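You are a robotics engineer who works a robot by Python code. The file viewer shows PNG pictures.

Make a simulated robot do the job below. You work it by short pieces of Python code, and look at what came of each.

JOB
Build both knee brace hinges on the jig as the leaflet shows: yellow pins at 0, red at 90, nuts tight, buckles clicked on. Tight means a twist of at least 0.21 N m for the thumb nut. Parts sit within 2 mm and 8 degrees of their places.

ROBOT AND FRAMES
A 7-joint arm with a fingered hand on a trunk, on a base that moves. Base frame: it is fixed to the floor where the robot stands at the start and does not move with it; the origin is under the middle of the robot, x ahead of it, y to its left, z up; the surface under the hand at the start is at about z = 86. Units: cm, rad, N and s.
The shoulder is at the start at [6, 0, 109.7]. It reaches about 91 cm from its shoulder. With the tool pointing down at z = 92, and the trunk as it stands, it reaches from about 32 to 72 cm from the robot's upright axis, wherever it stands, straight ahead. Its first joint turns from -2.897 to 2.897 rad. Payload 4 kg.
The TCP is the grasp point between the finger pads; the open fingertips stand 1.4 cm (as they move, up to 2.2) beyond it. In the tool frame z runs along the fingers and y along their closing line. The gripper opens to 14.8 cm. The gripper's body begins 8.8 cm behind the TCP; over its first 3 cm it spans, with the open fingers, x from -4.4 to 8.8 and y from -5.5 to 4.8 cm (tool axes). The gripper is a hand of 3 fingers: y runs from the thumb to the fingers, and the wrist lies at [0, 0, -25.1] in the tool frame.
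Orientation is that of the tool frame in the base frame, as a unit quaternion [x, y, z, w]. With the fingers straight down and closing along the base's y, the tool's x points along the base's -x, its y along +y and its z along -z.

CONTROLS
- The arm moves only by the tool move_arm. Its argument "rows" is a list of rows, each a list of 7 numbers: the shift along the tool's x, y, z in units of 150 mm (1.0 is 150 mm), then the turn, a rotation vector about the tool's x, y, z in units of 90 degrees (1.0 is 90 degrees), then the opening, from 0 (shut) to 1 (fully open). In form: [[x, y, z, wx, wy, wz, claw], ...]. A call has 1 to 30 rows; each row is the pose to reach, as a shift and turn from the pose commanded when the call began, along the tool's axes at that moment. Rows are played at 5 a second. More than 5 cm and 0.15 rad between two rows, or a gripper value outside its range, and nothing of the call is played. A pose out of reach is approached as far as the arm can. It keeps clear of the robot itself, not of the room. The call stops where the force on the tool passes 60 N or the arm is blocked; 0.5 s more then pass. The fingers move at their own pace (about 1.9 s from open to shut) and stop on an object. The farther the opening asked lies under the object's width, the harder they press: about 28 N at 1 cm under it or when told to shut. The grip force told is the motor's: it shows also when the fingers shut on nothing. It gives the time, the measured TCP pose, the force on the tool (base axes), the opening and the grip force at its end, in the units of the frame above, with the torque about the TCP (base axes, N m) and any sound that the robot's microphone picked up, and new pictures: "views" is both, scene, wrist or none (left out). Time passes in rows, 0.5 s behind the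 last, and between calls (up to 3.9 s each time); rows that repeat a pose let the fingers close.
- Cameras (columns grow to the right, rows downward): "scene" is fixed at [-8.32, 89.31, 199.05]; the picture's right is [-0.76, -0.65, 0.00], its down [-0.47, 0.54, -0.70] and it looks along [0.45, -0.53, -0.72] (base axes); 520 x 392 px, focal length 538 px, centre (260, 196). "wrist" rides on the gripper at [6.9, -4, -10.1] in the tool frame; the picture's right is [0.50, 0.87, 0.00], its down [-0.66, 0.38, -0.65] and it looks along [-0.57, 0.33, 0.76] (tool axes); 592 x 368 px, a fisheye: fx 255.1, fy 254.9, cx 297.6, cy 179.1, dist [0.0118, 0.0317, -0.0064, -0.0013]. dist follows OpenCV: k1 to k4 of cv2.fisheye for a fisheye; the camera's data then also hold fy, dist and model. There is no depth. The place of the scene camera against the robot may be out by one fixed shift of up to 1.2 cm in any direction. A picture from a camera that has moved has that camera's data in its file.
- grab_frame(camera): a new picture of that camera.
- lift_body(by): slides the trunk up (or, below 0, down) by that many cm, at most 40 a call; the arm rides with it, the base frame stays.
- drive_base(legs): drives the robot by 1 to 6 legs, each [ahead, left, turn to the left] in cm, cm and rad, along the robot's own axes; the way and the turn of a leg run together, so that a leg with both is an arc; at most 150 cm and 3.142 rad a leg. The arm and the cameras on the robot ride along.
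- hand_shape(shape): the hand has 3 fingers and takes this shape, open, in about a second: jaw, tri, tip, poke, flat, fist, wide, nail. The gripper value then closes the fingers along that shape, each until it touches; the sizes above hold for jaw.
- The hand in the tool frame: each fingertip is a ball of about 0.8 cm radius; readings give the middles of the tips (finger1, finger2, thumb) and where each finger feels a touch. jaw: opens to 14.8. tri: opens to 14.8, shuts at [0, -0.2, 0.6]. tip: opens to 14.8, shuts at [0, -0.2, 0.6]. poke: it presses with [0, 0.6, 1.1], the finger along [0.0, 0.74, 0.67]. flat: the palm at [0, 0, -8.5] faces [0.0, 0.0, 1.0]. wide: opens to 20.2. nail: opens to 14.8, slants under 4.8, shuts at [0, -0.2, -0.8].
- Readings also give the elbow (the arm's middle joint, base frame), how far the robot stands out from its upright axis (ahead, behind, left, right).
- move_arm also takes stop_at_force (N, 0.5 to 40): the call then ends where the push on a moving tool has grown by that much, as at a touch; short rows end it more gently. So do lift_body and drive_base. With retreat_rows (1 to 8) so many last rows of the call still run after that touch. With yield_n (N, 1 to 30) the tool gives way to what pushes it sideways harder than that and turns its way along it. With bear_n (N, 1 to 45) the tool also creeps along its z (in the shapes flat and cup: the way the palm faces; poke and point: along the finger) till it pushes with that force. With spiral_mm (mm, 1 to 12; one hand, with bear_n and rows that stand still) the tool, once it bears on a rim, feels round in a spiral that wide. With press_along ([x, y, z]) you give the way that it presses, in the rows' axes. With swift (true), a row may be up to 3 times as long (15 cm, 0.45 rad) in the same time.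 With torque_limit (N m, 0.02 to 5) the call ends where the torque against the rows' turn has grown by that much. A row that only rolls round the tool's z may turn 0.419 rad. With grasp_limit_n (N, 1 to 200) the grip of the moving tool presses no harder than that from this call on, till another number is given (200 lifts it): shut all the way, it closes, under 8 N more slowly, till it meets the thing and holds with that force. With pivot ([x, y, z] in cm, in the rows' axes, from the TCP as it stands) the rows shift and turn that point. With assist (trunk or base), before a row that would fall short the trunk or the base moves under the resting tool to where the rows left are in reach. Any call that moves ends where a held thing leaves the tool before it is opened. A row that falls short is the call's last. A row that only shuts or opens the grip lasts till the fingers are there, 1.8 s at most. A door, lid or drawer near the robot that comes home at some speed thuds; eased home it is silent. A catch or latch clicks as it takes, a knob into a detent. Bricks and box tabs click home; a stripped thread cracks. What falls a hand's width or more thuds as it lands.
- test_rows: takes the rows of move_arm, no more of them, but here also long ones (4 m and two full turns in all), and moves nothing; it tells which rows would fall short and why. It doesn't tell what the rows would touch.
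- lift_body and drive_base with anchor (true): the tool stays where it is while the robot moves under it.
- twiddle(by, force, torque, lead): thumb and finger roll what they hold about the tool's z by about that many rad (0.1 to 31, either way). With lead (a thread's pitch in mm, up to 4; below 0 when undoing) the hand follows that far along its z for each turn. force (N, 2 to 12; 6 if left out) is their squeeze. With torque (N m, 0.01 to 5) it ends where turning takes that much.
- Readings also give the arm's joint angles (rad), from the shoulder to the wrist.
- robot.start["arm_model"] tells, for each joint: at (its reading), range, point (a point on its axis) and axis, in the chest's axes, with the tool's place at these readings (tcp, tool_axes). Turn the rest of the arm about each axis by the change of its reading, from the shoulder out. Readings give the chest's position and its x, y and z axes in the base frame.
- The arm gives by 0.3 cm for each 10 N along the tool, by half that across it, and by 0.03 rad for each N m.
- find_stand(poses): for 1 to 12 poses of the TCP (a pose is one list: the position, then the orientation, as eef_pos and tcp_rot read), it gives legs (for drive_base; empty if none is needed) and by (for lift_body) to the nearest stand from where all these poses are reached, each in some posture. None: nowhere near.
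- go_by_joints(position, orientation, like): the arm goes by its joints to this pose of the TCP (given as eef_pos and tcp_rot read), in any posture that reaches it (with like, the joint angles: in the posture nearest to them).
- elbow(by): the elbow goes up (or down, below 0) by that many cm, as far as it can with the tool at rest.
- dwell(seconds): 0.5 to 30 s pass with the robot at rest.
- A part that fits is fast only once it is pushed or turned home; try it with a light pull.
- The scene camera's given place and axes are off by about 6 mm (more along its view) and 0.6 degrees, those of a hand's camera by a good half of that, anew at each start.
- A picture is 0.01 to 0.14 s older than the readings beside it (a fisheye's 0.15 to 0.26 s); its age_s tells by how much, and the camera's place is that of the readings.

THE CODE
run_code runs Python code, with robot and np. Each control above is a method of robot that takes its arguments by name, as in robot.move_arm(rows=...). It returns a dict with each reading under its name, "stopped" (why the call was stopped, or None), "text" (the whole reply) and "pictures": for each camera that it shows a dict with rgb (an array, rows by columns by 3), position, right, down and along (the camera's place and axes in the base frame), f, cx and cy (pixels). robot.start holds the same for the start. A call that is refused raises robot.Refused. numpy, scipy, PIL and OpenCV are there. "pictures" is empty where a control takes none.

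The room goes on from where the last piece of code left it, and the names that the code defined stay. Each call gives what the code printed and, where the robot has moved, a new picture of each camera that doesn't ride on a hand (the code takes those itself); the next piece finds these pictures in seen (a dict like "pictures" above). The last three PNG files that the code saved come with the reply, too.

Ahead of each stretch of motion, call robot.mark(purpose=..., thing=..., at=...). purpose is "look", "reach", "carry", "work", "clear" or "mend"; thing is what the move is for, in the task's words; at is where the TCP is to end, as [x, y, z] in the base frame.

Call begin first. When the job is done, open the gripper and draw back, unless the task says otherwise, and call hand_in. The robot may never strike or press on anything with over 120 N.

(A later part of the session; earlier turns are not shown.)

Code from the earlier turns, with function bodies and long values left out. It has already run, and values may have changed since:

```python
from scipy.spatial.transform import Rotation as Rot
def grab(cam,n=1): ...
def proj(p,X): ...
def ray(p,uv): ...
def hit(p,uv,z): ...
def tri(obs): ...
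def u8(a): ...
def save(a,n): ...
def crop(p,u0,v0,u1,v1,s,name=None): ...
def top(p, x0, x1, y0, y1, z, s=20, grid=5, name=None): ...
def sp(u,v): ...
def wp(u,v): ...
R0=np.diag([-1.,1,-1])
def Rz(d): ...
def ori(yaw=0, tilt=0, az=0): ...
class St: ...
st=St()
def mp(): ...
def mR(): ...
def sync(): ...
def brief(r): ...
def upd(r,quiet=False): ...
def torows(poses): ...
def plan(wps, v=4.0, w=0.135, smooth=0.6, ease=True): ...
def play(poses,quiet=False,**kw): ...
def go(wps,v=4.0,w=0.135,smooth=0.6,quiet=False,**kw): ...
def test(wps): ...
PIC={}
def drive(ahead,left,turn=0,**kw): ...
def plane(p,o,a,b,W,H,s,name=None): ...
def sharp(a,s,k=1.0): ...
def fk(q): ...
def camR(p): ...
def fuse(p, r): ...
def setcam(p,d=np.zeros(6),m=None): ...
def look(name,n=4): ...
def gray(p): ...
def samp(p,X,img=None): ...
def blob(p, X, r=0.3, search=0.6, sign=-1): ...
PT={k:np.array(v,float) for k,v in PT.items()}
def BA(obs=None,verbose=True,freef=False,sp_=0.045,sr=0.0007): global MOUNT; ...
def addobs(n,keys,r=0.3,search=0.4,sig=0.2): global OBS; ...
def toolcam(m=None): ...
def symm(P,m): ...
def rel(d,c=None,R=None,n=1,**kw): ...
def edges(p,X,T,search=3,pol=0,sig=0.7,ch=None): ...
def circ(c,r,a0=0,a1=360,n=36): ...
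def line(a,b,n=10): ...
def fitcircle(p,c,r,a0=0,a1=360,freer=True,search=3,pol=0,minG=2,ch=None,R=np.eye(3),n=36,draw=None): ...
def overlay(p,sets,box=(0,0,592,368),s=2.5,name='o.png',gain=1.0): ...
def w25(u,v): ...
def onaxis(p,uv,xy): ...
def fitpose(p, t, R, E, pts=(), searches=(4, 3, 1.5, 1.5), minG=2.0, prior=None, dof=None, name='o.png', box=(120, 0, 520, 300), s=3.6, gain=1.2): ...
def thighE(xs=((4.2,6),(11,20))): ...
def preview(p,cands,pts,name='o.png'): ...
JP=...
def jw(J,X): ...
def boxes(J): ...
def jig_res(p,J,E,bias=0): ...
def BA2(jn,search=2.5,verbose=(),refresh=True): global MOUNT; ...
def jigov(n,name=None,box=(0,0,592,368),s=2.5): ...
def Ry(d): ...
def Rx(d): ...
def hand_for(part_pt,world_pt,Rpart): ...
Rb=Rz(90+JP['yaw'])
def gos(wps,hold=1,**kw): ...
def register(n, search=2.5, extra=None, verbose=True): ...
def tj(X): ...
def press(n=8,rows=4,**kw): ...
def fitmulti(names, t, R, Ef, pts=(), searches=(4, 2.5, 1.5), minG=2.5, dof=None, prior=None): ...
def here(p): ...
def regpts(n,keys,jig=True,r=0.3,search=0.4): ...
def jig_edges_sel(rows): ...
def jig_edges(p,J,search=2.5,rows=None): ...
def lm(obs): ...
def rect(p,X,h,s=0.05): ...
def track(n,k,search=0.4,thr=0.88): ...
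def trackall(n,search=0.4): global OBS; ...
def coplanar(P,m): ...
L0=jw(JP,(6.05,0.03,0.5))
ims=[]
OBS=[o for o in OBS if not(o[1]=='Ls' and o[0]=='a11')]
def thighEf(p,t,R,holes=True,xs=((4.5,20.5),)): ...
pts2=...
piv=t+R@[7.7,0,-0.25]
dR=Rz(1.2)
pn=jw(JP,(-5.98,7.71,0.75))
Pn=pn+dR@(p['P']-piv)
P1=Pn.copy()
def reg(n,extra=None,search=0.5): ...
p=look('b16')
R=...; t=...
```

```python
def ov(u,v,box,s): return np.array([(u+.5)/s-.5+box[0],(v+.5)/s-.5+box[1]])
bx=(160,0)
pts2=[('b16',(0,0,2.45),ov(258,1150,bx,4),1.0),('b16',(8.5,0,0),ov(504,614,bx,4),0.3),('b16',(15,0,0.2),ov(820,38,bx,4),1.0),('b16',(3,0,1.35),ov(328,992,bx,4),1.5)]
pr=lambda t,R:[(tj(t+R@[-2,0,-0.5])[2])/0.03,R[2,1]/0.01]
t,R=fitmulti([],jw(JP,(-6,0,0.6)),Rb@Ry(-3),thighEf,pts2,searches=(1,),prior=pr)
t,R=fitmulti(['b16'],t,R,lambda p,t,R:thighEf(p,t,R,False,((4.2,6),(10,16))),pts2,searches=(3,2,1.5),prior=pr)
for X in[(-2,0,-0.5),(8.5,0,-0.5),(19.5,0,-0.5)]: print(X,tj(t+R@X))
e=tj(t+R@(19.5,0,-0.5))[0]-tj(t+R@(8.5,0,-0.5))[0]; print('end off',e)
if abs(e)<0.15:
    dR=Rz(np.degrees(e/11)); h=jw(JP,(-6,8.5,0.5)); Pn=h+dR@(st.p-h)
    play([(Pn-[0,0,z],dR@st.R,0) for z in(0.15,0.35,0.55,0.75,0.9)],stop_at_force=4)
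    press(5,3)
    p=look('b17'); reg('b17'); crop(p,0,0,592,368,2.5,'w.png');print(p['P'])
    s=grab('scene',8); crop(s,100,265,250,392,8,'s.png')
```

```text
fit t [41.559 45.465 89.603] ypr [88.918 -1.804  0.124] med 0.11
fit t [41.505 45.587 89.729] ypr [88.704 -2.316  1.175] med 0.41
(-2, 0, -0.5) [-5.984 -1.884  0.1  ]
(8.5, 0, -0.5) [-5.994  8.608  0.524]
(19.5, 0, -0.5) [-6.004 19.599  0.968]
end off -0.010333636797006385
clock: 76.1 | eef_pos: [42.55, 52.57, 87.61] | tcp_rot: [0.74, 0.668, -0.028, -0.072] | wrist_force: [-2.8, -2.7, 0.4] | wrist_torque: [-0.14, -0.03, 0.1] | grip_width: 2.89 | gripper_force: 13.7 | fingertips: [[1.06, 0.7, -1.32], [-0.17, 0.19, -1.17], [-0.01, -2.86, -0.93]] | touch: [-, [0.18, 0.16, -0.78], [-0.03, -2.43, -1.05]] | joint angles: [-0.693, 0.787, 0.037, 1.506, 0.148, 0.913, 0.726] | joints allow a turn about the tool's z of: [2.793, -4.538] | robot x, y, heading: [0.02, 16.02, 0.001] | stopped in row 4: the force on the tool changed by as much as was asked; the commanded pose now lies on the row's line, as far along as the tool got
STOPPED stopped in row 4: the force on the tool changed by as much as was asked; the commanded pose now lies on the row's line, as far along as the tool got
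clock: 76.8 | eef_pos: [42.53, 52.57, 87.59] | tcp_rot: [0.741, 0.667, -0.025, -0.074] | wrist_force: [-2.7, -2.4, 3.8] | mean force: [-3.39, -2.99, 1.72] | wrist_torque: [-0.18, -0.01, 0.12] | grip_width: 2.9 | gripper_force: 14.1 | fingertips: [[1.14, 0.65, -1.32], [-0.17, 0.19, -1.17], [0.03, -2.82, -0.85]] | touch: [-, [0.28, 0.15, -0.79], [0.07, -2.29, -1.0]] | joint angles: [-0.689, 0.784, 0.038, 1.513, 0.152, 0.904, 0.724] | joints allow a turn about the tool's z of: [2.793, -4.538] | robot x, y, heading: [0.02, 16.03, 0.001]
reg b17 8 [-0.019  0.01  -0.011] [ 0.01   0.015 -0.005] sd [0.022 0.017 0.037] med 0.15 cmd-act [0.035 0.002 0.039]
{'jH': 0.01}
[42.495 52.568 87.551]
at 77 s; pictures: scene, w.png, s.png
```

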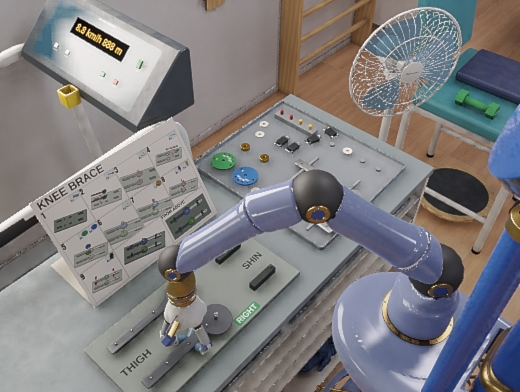

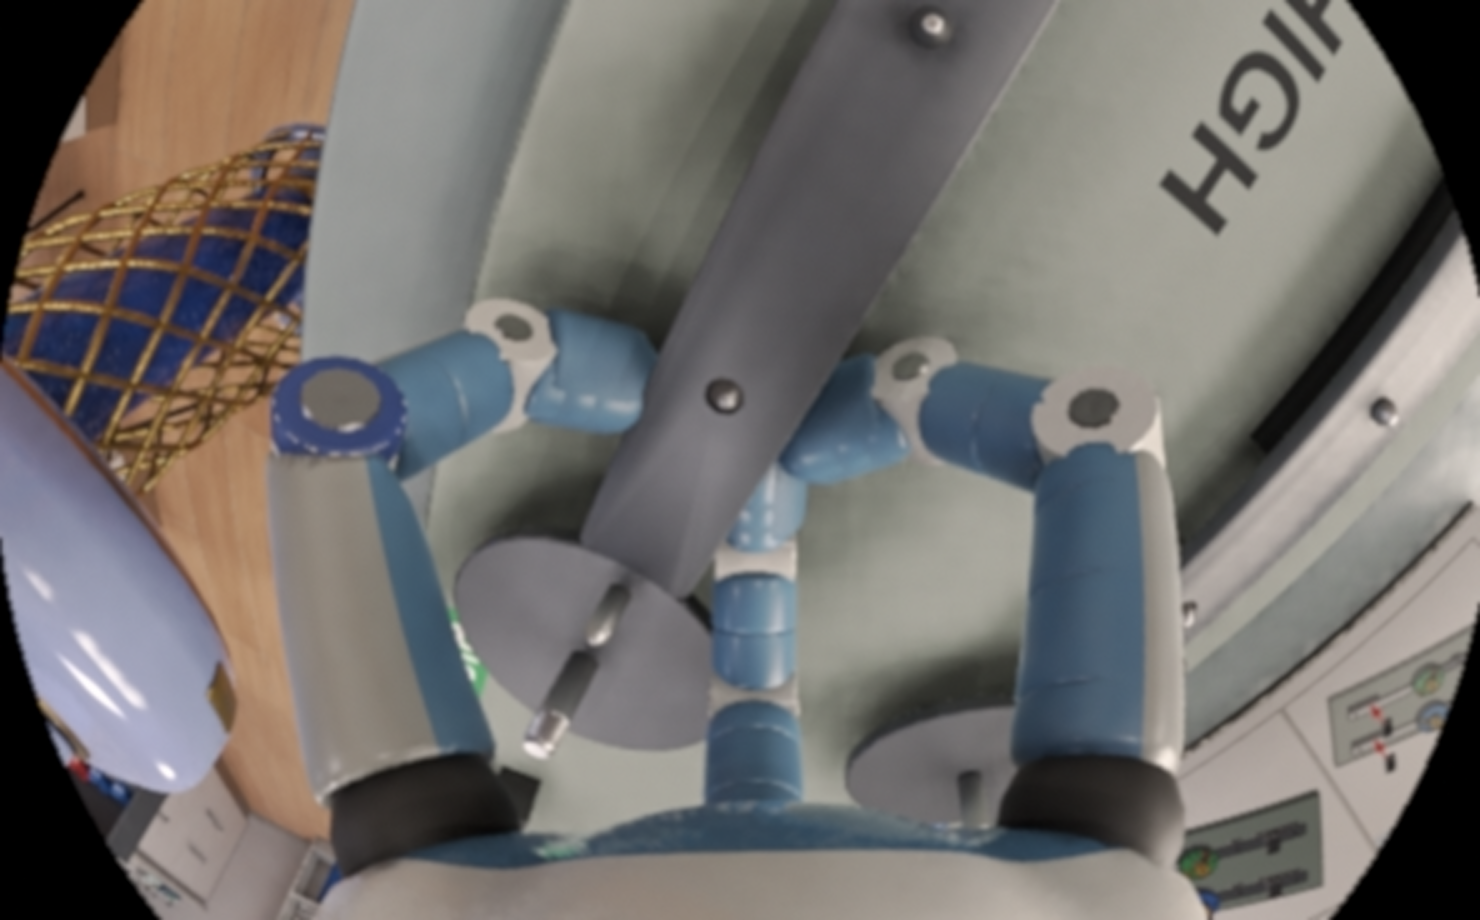

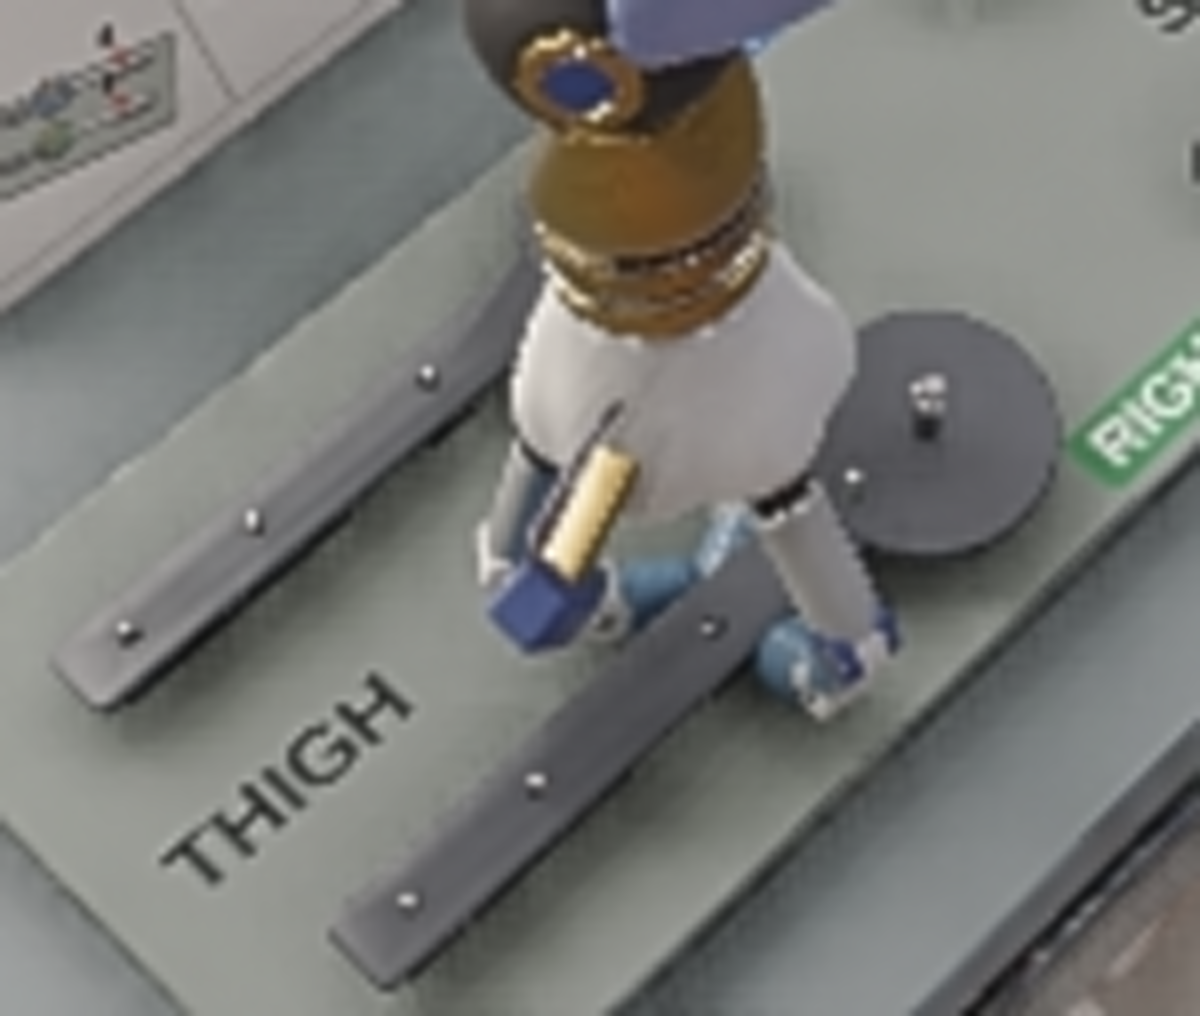

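```python
robot.mark(purpose='clear',thing='second thigh bar',at=[42,48,94])
P=st.p.copy(); R_=st.R.copy(); sh=R_@np.array([0,-0.45,0])
play([(P+[0,0,0.1]+sh*0.3,R_,0.32),(P+[0,0,0.15]+sh,R_,0.32),(P+[0,0,0.15]+sh,R_,0.32),(P+[0,0,0.15]+sh,R_,0.32)],stop_at_force=8)
gos([(P+sh+[0,0,2.5],None,None,1.0),((43,49,94.5),ori(-85),None,2.5)])
p=look('b18'); ROWS=[3,7]; reg('b18'); here(p); crop(p,0,0,592,368,2.5,'w.png')
t,R=fitmulti(['b18'],jw(JP,(-6,0,0.5)),Rz(90+JP['yaw']),lambda p,t,R:thighEf(p,t,R,False),searches=(3,2,1.5)); print(tj(t))
s=grab('scene',8); _=crop(s,100,265,250,392,8,'s.png')
```

```text
clock: 78.4 | eef_pos: [42.49, 52.99, 88.03] | tcp_rot: [0.738, 0.67, -0.026, -0.078] | wrist_force: [5.6, 5.1, 3.7] | mean force: [3.81, 1.56, 3.51] | wrist_torque: [-0.16, 0.03, 0.34] | grip_width: 4.97 | gripper_force: 0.0 | fingertips: [[2.87, 1.57, -0.75], [-3.51, 2.29, -1.08], [-0.03, -4.14, -0.06]] | touch: [-, [-5.5, 2.69, -2.19], [-0.53, -3.91, 0.81]] | joint angles: [-0.688, 0.78, 0.045, 1.503, 0.155, 0.918, 0.719] | joints allow a turn about the tool's z of: [2.793, -4.538] | robot x, y, heading: [0.02, 16.03, 0.001] | stopped in row 4: the force on the tool changed by as much as was asked; the commanded pose now lies on the row's line, as far along as the tool got
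STOPPED stopped in row 4: the force on the tool changed by as much as was asked; the commanded pose now lies on the row's line, as far along as the tool got
clock: 80.2 | eef_pos: [42.67, 48.63, 94.53] | tcp_rot: [0.68, 0.734, 0.0, 0.002] | wrist_force: [0.1, -1.0, 0.3] | wrist_torque: [0.0, -0.02, 0.0] | grip_width: 4.86 | gripper_force: 0.1 | fingertips: [[2.87, 1.57, -0.75], [-2.8, 1.49, -0.83], [-0.01, -3.13, -0.75]] | joint angles: [-0.731, 0.567, -0.003, 1.653, -0.002, 0.916, 0.656] | joints allow a turn about the tool's z of: [3.142, -4.363] | robot x, y, heading: [0.02, 16.03, 0.001]
reg b18 46 [-0.056  0.067 -0.03 ] [ 0.002 -0.149 -0.163] sd [0.024 0.038 0.033] med 0.21 cmd-act [0.293 0.248 0.045]
{'jS': 0.13, 'jHI': 0.17, 'jFT': 0.08, 'jEF': 0.07, 'jRT': 0.4}
fit t [41.501 45.337 89.523] ypr [88.29  -0.194  1.656] med 0.26
[-5.973 -0.155  0.474]
at 80 s; pictures: scene, w.png, s.png
```

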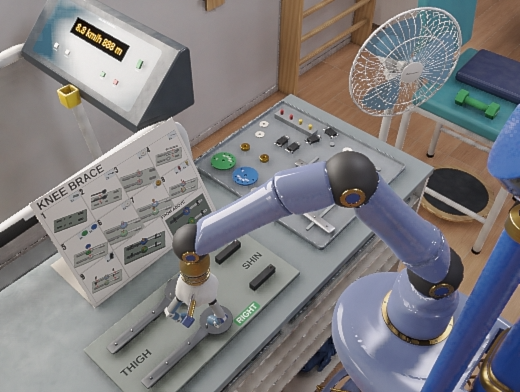

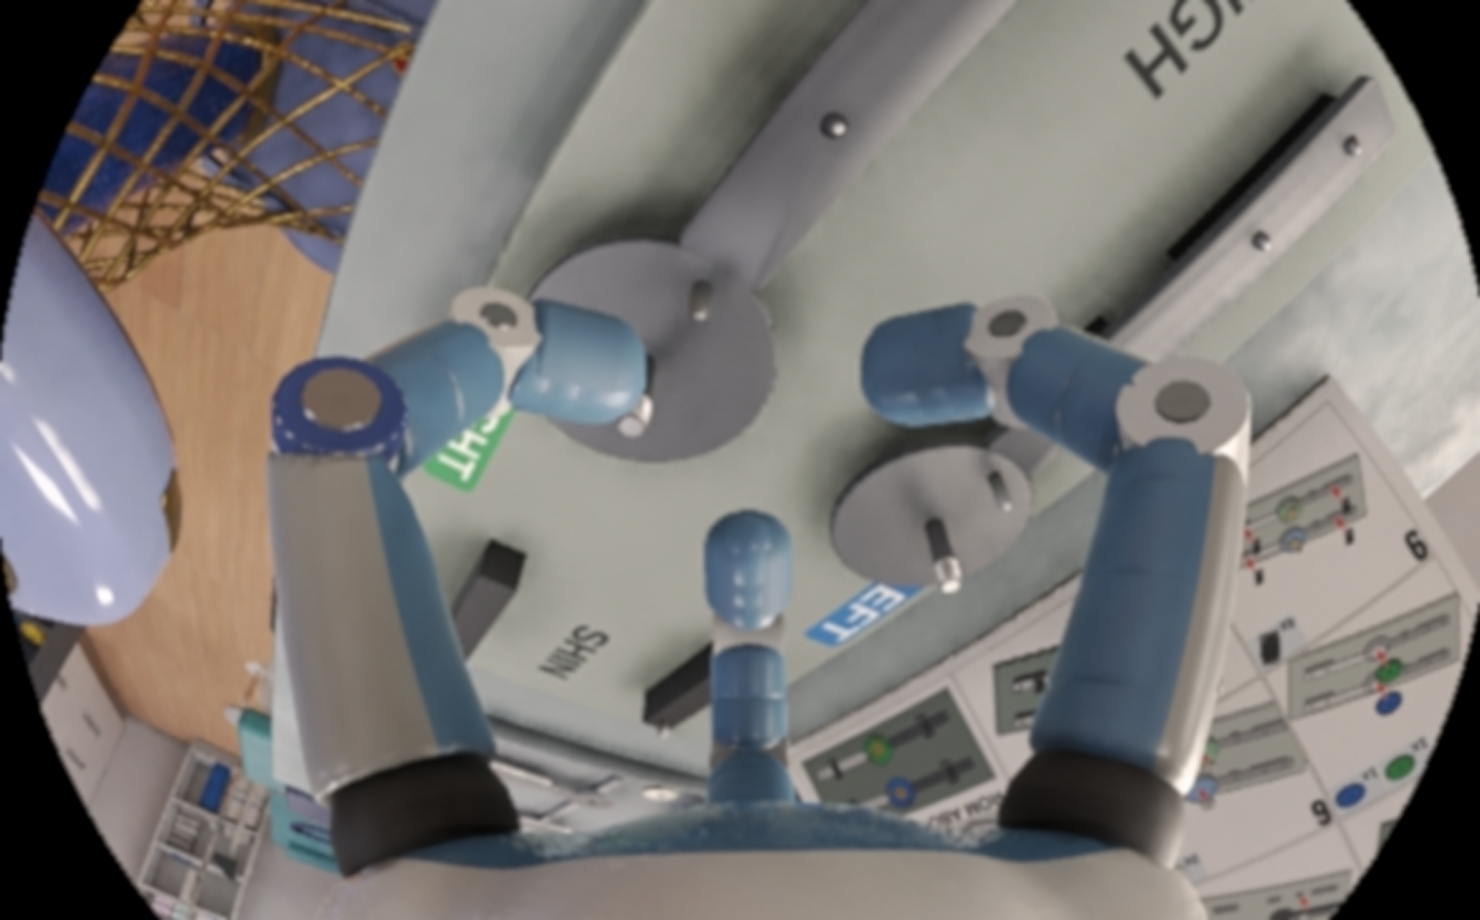

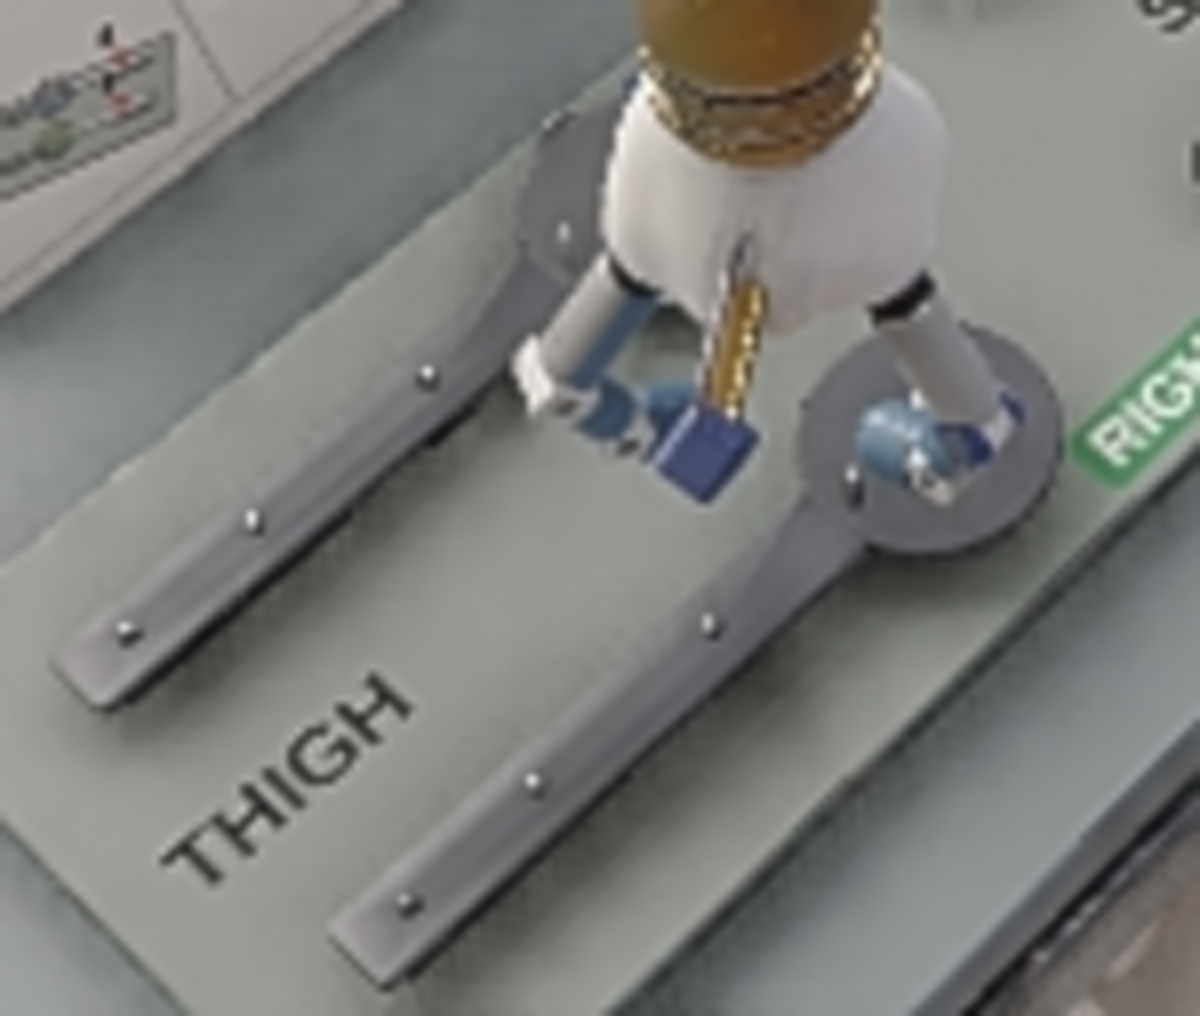

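```python
W=PT['w1'].copy()
robot.mark(purpose='reach',thing='washer',at=[W[0],W[1],86.8])
gos([((47,30,96),ori(-62),0.29),((W[0],W[1]+5,93.5),ori(-3),0.29),((W[0],W[1],89.8),ori(0),0.29,2)])
p=look('c1'); regpts('c1','w1 w3 sB0 sB2',r=0.35)
c,r_,m,n=fitcircle(p,PT['w1'],1.5,search=4,pol=0); print(c,r_,m,n)
print(fitcircle(p,PT['w1'],0.42,search=2,n=16))
_=crop(p,0,0,592,368,2.5,'w.png')
```

```text
clock: 85.2 | eef_pos: [52.74, -26.12, 89.88] | tcp_rot: [0.001, 1.0, 0.002, 0.0] | wrist_force: [0.7, -0.3, -0.1] | wrist_torque: [-0.04, 0.01, -0.01] | grip_width: 4.11 | gripper_force: 0.0 | fingertips: [[2.54, 1.47, -0.81], [-2.49, 1.38, -0.81], [0.01, -2.92, -0.79]] | joint angles: [0.792, 1.079, 0.148, 0.846, -0.134, 1.227, -2.246] | joints allow a turn about the tool's z of: [5.585, -0.873] | robot x, y, heading: [0.02, 16.03, 0.001]
reg c1 19 [0.078 0.175 0.067] [ 0.388 -0.621  0.211] sd [0.031 0.023 0.047] med 0.29 cmd-act [-0.305 -0.333 -0.074]
{'w1': 0.07, 'w3': 0.17, 'sB0': 2.68, 'sB2': 0.69}
[ 52.622 -26.202  87.917] 1.489916427842134 0.10116668073635715 36
(array([ 52.631, -26.193,  87.917]), np.float64(0.3987206976197824), 0.04269398402078817, 16)
at 85 s; pictures: scene, w.png
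```

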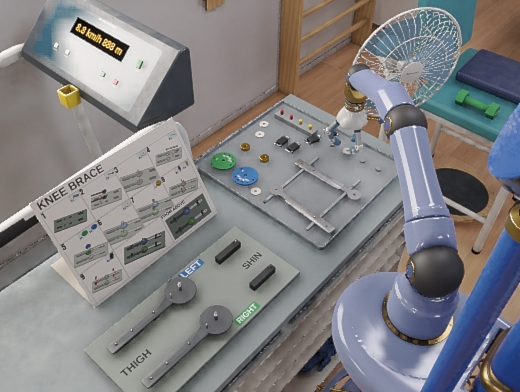

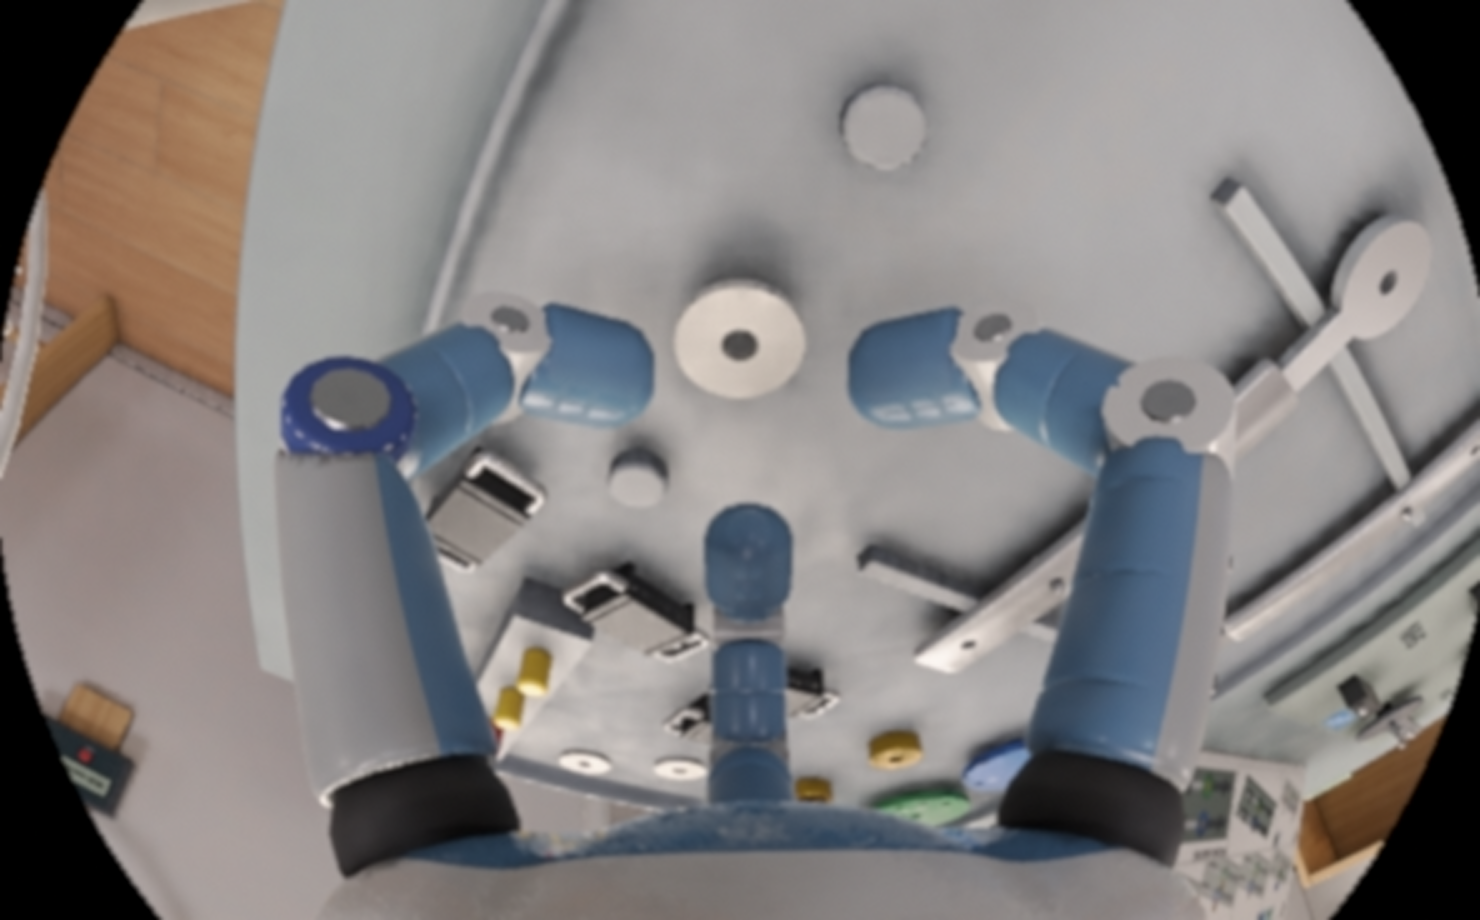

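```python
def here(p):
    st.p=p['P'].copy()
    if Rot.from_matrix(st.R.T@p['R']).magnitude()>0.007: st.R=p['R'].copy()
OBS=[o for o in OBS if not(o[0]=='c1' and o[1][0]=='s')]
EXTRA=[symm,coplanar,lambda P,m:(m[2]+0.25)/0.02]
d=BA2([],refresh=False,verbose=['w1','w2','sA0','jH'])
p=PIC['c1']; here(p); W=PT['w1'].copy(); print(p['P'],Rot.from_matrix(p['R']@st.R.T).as_rotvec())
robot.mark(purpose='reach',thing='washer',at=[W[0],W[1],86.75])
go([((W[0],W[1],88.6),None,None,0.8),((W[0],W[1],86.75),None,None,0.6)],smooth=0.4)
play([(st.p,st.R,0.0)]*5,grasp_limit_n=5)
p=look('c2'); crop(p,0,0,592,368,2.5,'w.png');print(p['P'])
```

```text
mount [ 0.09  -0.125 -0.254] [-2.604 -0.067 -0.998] sd [0.026 0.022 0.02 ] bias -0.14 cost 193 1608
{'x': 47.49, 'y': 45.34, 'z': 88.92, 'yaw': -1.38, 'half': 6.0, 'w': 0.87, 'd0': -1.96, 'd1': 1.99, 'p0': 7.56, 'p1': 9.46, 'l0': 12.54, 'l1': 20.46, 's0': -20.44, 's1': -12.48, 'hs': 0.92, 'h': 1.1} [0.02  0.334 0.033 0.037]
{'C': (150, 0.21), 'a6': (120, 0.41), 'a7': (78, 0.14), 'B': (113, 0.32), 'a1': (99, 0.29), 'a2': (68, 0.28), 'a5': (103, 0.39), 'A': (104, 0.25), 'a8': (55, 0.12), 'a9': (52, 0.07), 'a10': (52, 0.13), 'a11': (55, 0.15), 'b1': (51, 0.3), 'b5': (54, 0.24), 'b11': (29, 0.15), 'b14': (27, 0.31), 'b15': (20, 0.12), 'b16': (12, 0.24), 'b17': (8, 0.24), 'b18': (46, 0.26), 'c1': (19, 0.23)}
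w1 [ 52.625 -26.25   87.705]
w2 [63.316  5.718 86.927]
sA0 [58.528  2.042 87.831]
jH [47.924 61.43  87.762]
[ 52.888 -25.936  89.895] [ 0.005 -0.001 -0.001]
clock: 86.6 | eef_pos: [52.64, -26.37, 86.58] | tcp_rot: [0.001, 1.0, 0.001, 0.0] | wrist_force: [-0.7, -0.2, 0.5] | wrist_torque: [0.0, -0.02, 0.0] | grip_width: 4.11 | gripper_force: 0.0 | fingertips: [[2.54, 1.47, -0.81], [-2.49, 1.38, -0.81], [0.01, -2.92, -0.79]] | joint angles: [0.798, 1.124, 0.147, 0.857, -0.138, 1.169, -2.248] | joints allow a turn about the tool's z of: [5.585, -0.873] | robot x, y, heading: [0.02, 16.03, 0.001]
clock: 88.4 | eef_pos: [52.64, -26.38, 86.62] | tcp_rot: [0.001, 1.0, 0.001, 0.0] | wrist_force: [-0.1, -0.2, -1.0] | mean force: [0.05, -0.03, -0.22] | wrist_torque: [0.03, -0.07, 0.02] | grip_width: 2.65 | gripper_force: 4.5 | fingertips: [[1.76, 0.92, -0.81], [-1.83, 1.03, -0.86], [-0.01, -2.12, -0.99]] | touch: [[1.16, 0.65, -0.86], [-1.19, 0.84, -0.92], [-0.08, -1.42, -0.91]] | joint angles: [0.798, 1.124, 0.147, 0.859, -0.138, 1.168, -2.248] | joints allow a turn about the tool's z of: [5.585, -0.873] | robot x, y, heading: [0.02, 16.03, 0.001]
[ 52.722 -26.33   86.58 ]
at 88 s; pictures: scene, w.png
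```

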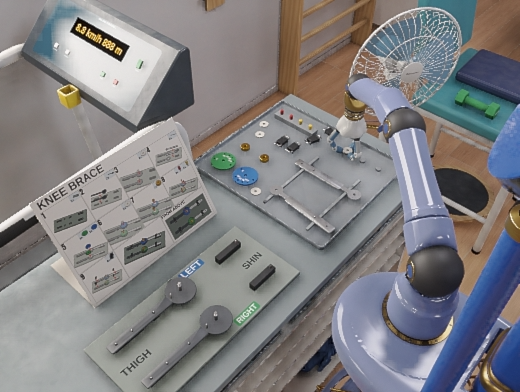

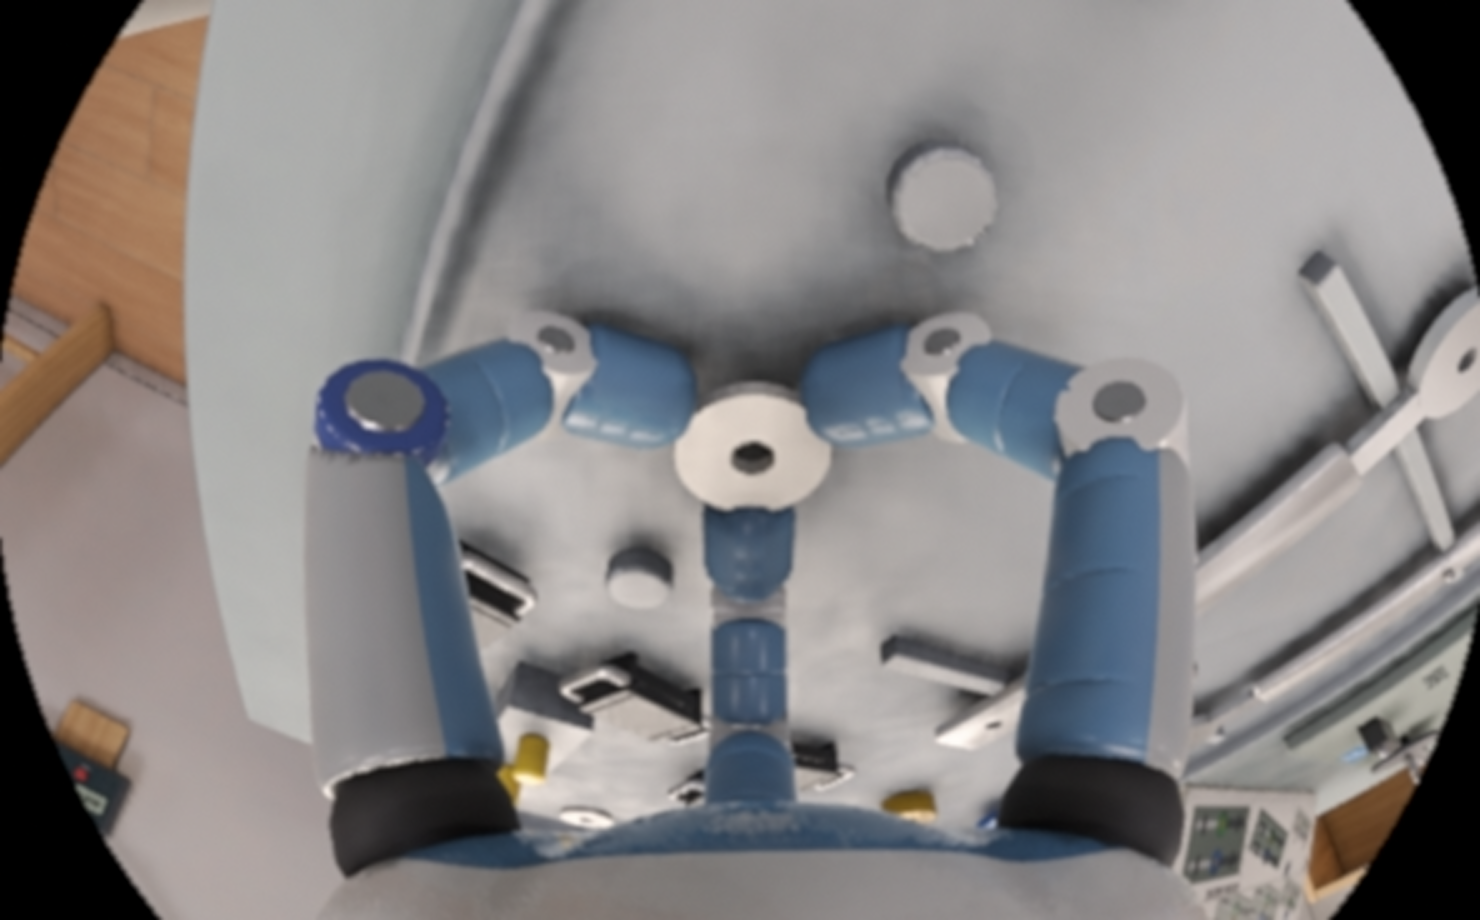

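```python
CAMA=np.degrees(np.arctan2(-4,6.9))
def washerE(p,t,R,ro=1.49,ri=0.4,th=0.35,hole=True):
    c=R.T@(p['position']-t); a=np.degrees(np.arctan2(c[1],c[0]))
    E=[circ((0,0,-0.02),ro,a+88,a+155,10)+(0,0.25),circ((0,0,-0.02),ro,a-155,a-88,10)+(0,0.25),circ((0,0,0),ro,a-35,a+35,8)+(-1,0.35),circ((0,0,-th),ro,a-30,a+30,6)+(0,0.6)]
    if hole: E.append(circ((0,0,0),ri,a-180,a+180,14)+(0,0.3))
    return E
def fitheld(n,Ef,z0,sz=0.08,stilt=3,init=None,searches=(5,3,2,1.5),box=(240,120,360,240),s=8,name='o.png',pts=(),gain=1.0):
    p=PIC[n]; t=p['P']+p['R']@np.array([0,0,z0]) if init is None else init[0]; R=p['R']@R0 if init is None else init[1]
    pr=lambda t,R:[((p['R'].T@(t-p['P']))[2]-z0)/sz,(p['R'].T@R[:,2])[0]/np.radians(stilt),(p['R'].T@R[:,2])[1]/np.radians(stilt)]
    t,R=fitmulti([n],t,R,Ef,pts,searches=searches,prior=pr,dof=(1,1,1,1,1,0 if not pts else 1))
    print('in tool',p['R'].T@(t-p['P']),'axis',p['R'].T@R[:,2])
    if name: overlay(p,[np.vstack([e[0]@R.T+t for e in Ef(p,t,R)])],box,s,name,gain)
    return t,R
t,R=fitheld('c2',washerE,-1.1)
held_t=p['R'].T@(t-p['P'])
SL=jw(JP,(6.05,0.05,0.5)); SR=jw(JP,(-5.98,-0.05,0.5))
Ph=SL+[0,0,2.8+3.0]-st.R@held_t
robot.mark(purpose='carry',thing='washer to the LEFT stud',at=list(Ph))
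gos([(st.p+[0,0,3],None,None,1.2),(st.p+[0,6,8.5],None,None),(Ph+[0,-8,1],None,None),(Ph,None,None,2.5)],hold=2)
p=look('c3'); ROWS=[3,7]; reg('c3'); crop(p,0,0,592,368,2.5,'w.png')
t,R=fitheld('c3',washerE,-1.1,name='o2.png')
```

```text
fit t [ 52.624 -26.265  87.913] ypr [-0.111 -1.746 -0.038] med 0.21
in tool [ 0.096  0.069 -1.333] axis [ 0.029  0.004 -1.   ]
clock: 93.7 | eef_pos: [53.29, 45.16, 93.76] | tcp_rot: [-0.003, 1.0, 0.0, 0.0] | wrist_force: [0.3, 0.0, -0.5] | mean force: [0.0, -0.05, -0.22] | wrist_torque: [-0.02, -0.03, -0.02] | grip_width: 2.61 | gripper_force: 5.5 | fingertips: [[1.73, 0.84, -0.89], [-1.78, 0.88, -0.9], [-0.09, -2.08, -0.79]] | touch: [[1.12, 0.64, -0.96], [-1.32, 0.72, -0.94], [-0.04, -1.56, -0.82]] | joint angles: [-0.396, 0.768, 0.253, 1.342, -0.202, 1.054, -0.895] | joints allow a turn about the tool's z of: [4.538, -2.443] | robot x, y, heading: [0.02, 16.03, 0.001]
reg c3 20 [ 0.049 -0.066  0.069] [0.072 0.098 0.051] sd [0.014 0.018 0.02 ] med 0.16 cmd-act [0.179 0.075 0.163]
{'jH': 0.22, 'jG': 0.06, 'jT': 0.11, 'jFT': 0.16, 'jEF': 0.22}
fit t [53.401 45.044 95.111] ypr [0.29  0.148 3.435] med 0.18
in tool [ 0.055 -0.051 -1.386] axis [-0.004 -0.059 -0.998]
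at 94 s; pictures: scene, o.png, w.png, o2.png
```

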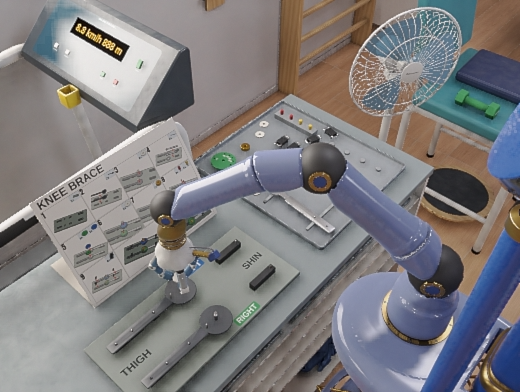

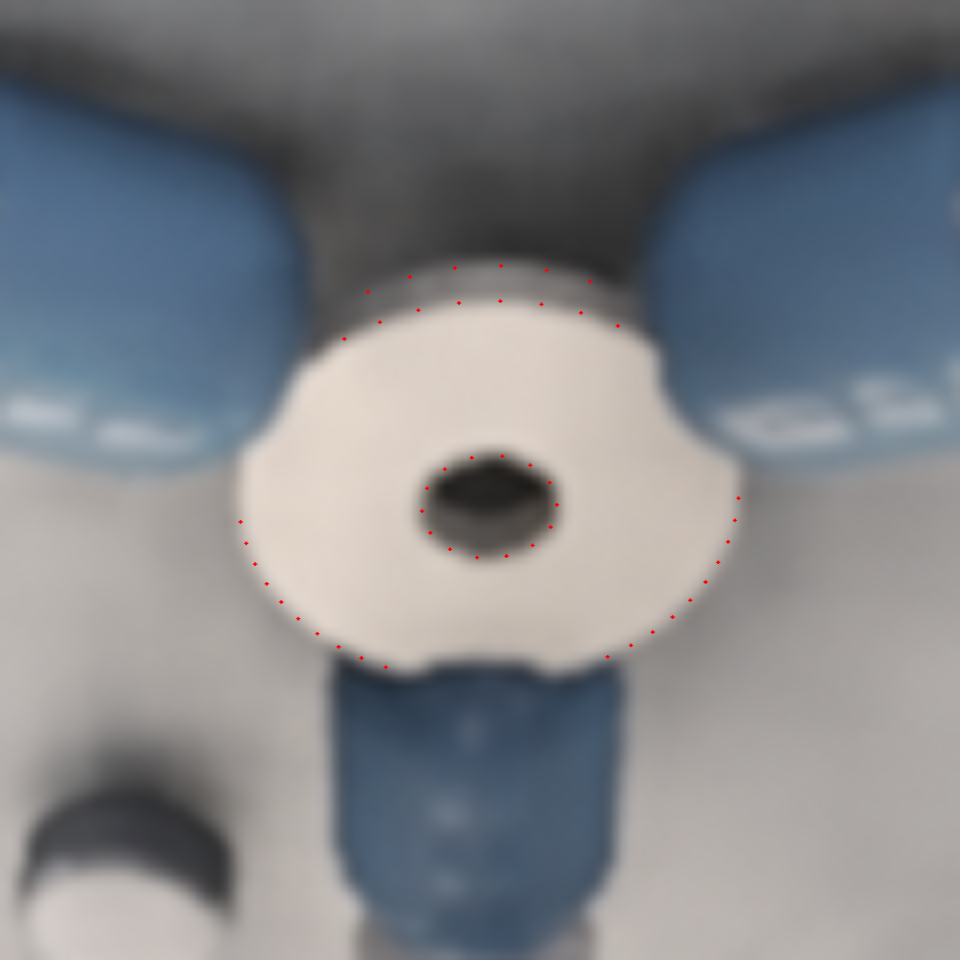

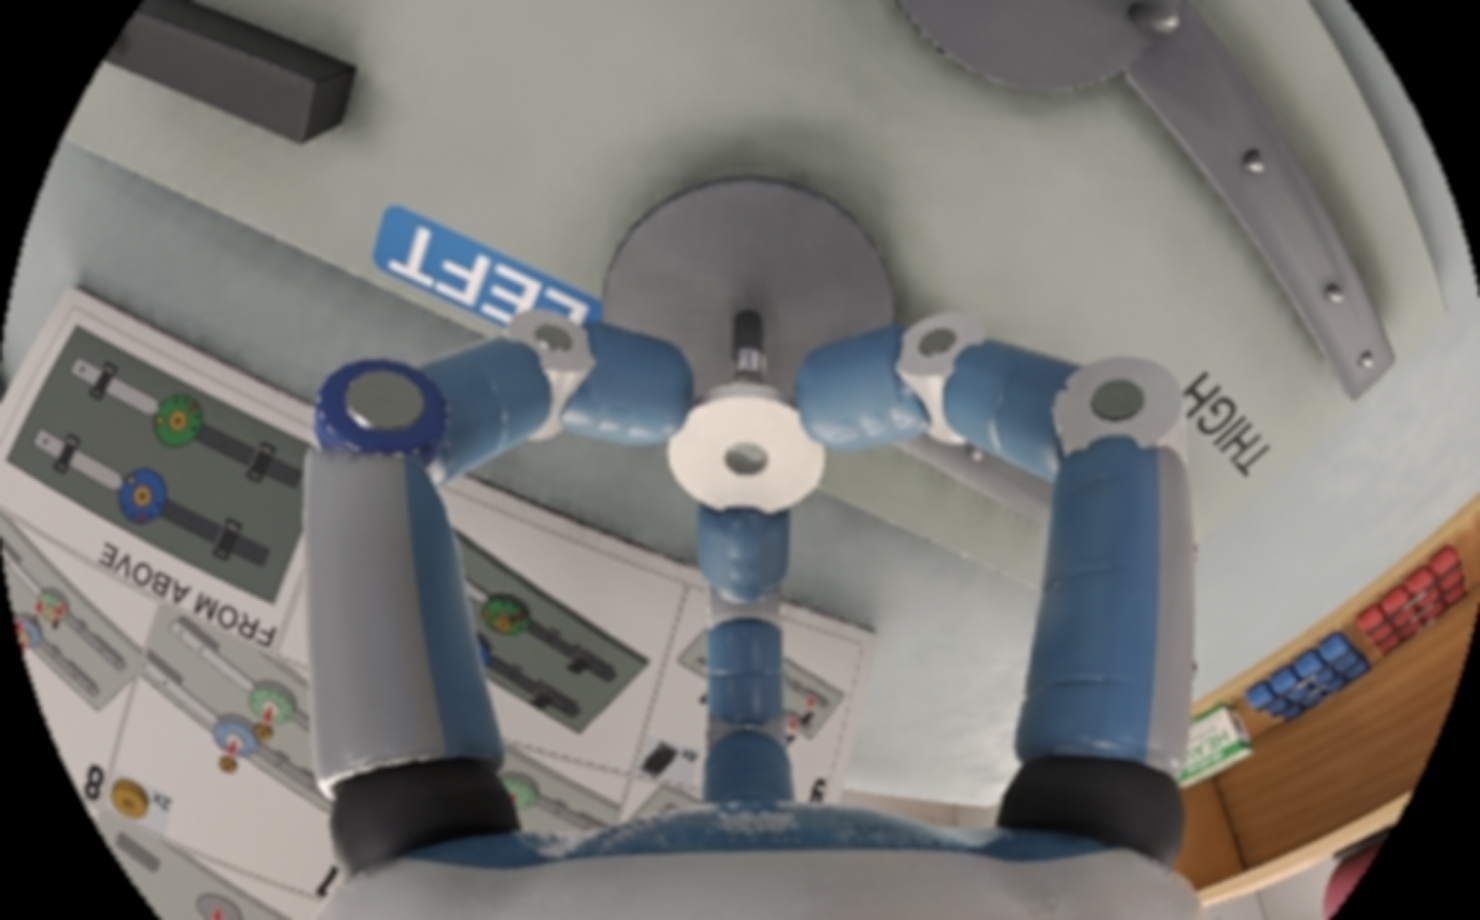

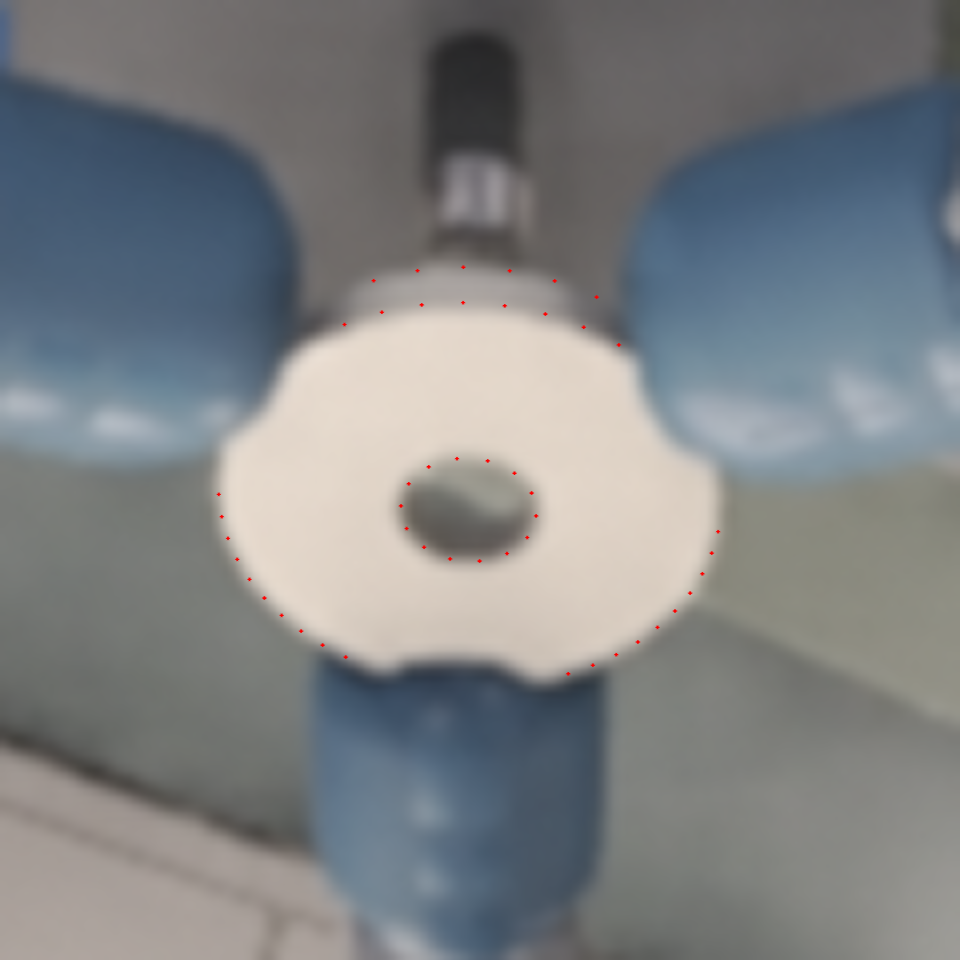

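```python
def washerE(p,t,R,ro=1.5,ri=0.41,th=0.4,hole=True):
    c=R.T@(p['position']-t); a=np.degrees(np.arctan2(c[1],c[0]))
    E=[circ((0,0,-0.02),ro,a+88,a+155,10)+(0,0.25),circ((0,0,-0.02),ro,a-155,a-88,10)+(0,0.25),circ((0,0,0),ro,a-25,a+25,8)+(0,0.35),circ((0,0,-th),ro,a-22,a+22,6)+(0,0.6)]
    if hole: E.append(circ((0,0,0),ri,a-180,a+180,14)+(0,0.3))
    return E
def studE(p,t,R,z0=0,z1=1.5,base=True,disc=(-75,75)):
    c=p['position']-t; a=np.degrees(np.arctan2(c[1],c[0])); n=Rz(a)@[0,1,0]; r=0.37
    E=[line(s*r*n+[0,0,z0+0.15],s*r*n+[0,0,z1],8)+(0,0.3) for s in(1,-1)]
    if base: E.append(circ((0,0,z0),r,a-60,a+60,7)+(0,0.3))
    if disc: E.append(circ((0,0,-0.46),3.82,a+disc[0],a+disc[1],30)+(0,0.5))
    return E
p=PIC['c3']
s,_=fitmulti(['c3'],SL,np.eye(3),studE,searches=(3,2,1.5),dof=(1,1,0,0,0,0)); print(tj(s))
s2,_=fitmulti(['c3'],SL,np.eye(3),lambda p,t,R:studE(p,t,R,disc=None),searches=(3,2,1.5),dof=(1,1,0,0,0,0)); print(tj(s2))
t,R=fitheld('c3',washerE,-1.28,0.02,name=None)
_=overlay(p,[np.vstack([e[0]+s for e in studE(p,s,np.eye(3))]),np.vstack([e[0]@R.T+t for e in washerE(p,t,R)]),circ(s+[0,0,2.8],0.33)[0]],(235,60,365,215),8)
print(proj(toolcam(),[0,0,-1]))
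```

```text
fit t [53.613 45.231 89.421] ypr [0. 0. 0.] med 0.55
[6.122 0.042 0.5  ]
fit t [53.609 45.235 89.421] ypr [0. 0. 0.] med 0.36
[6.118 0.047 0.5  ]
fit t [53.49  45.097 95.017] ypr [0.315 0.75  2.973] med 0.41
in tool [-0.034  0.002 -1.292] axis [-0.015 -0.051 -0.999]
[298.367 179.171]
at 94 s; pictures: o.png
```

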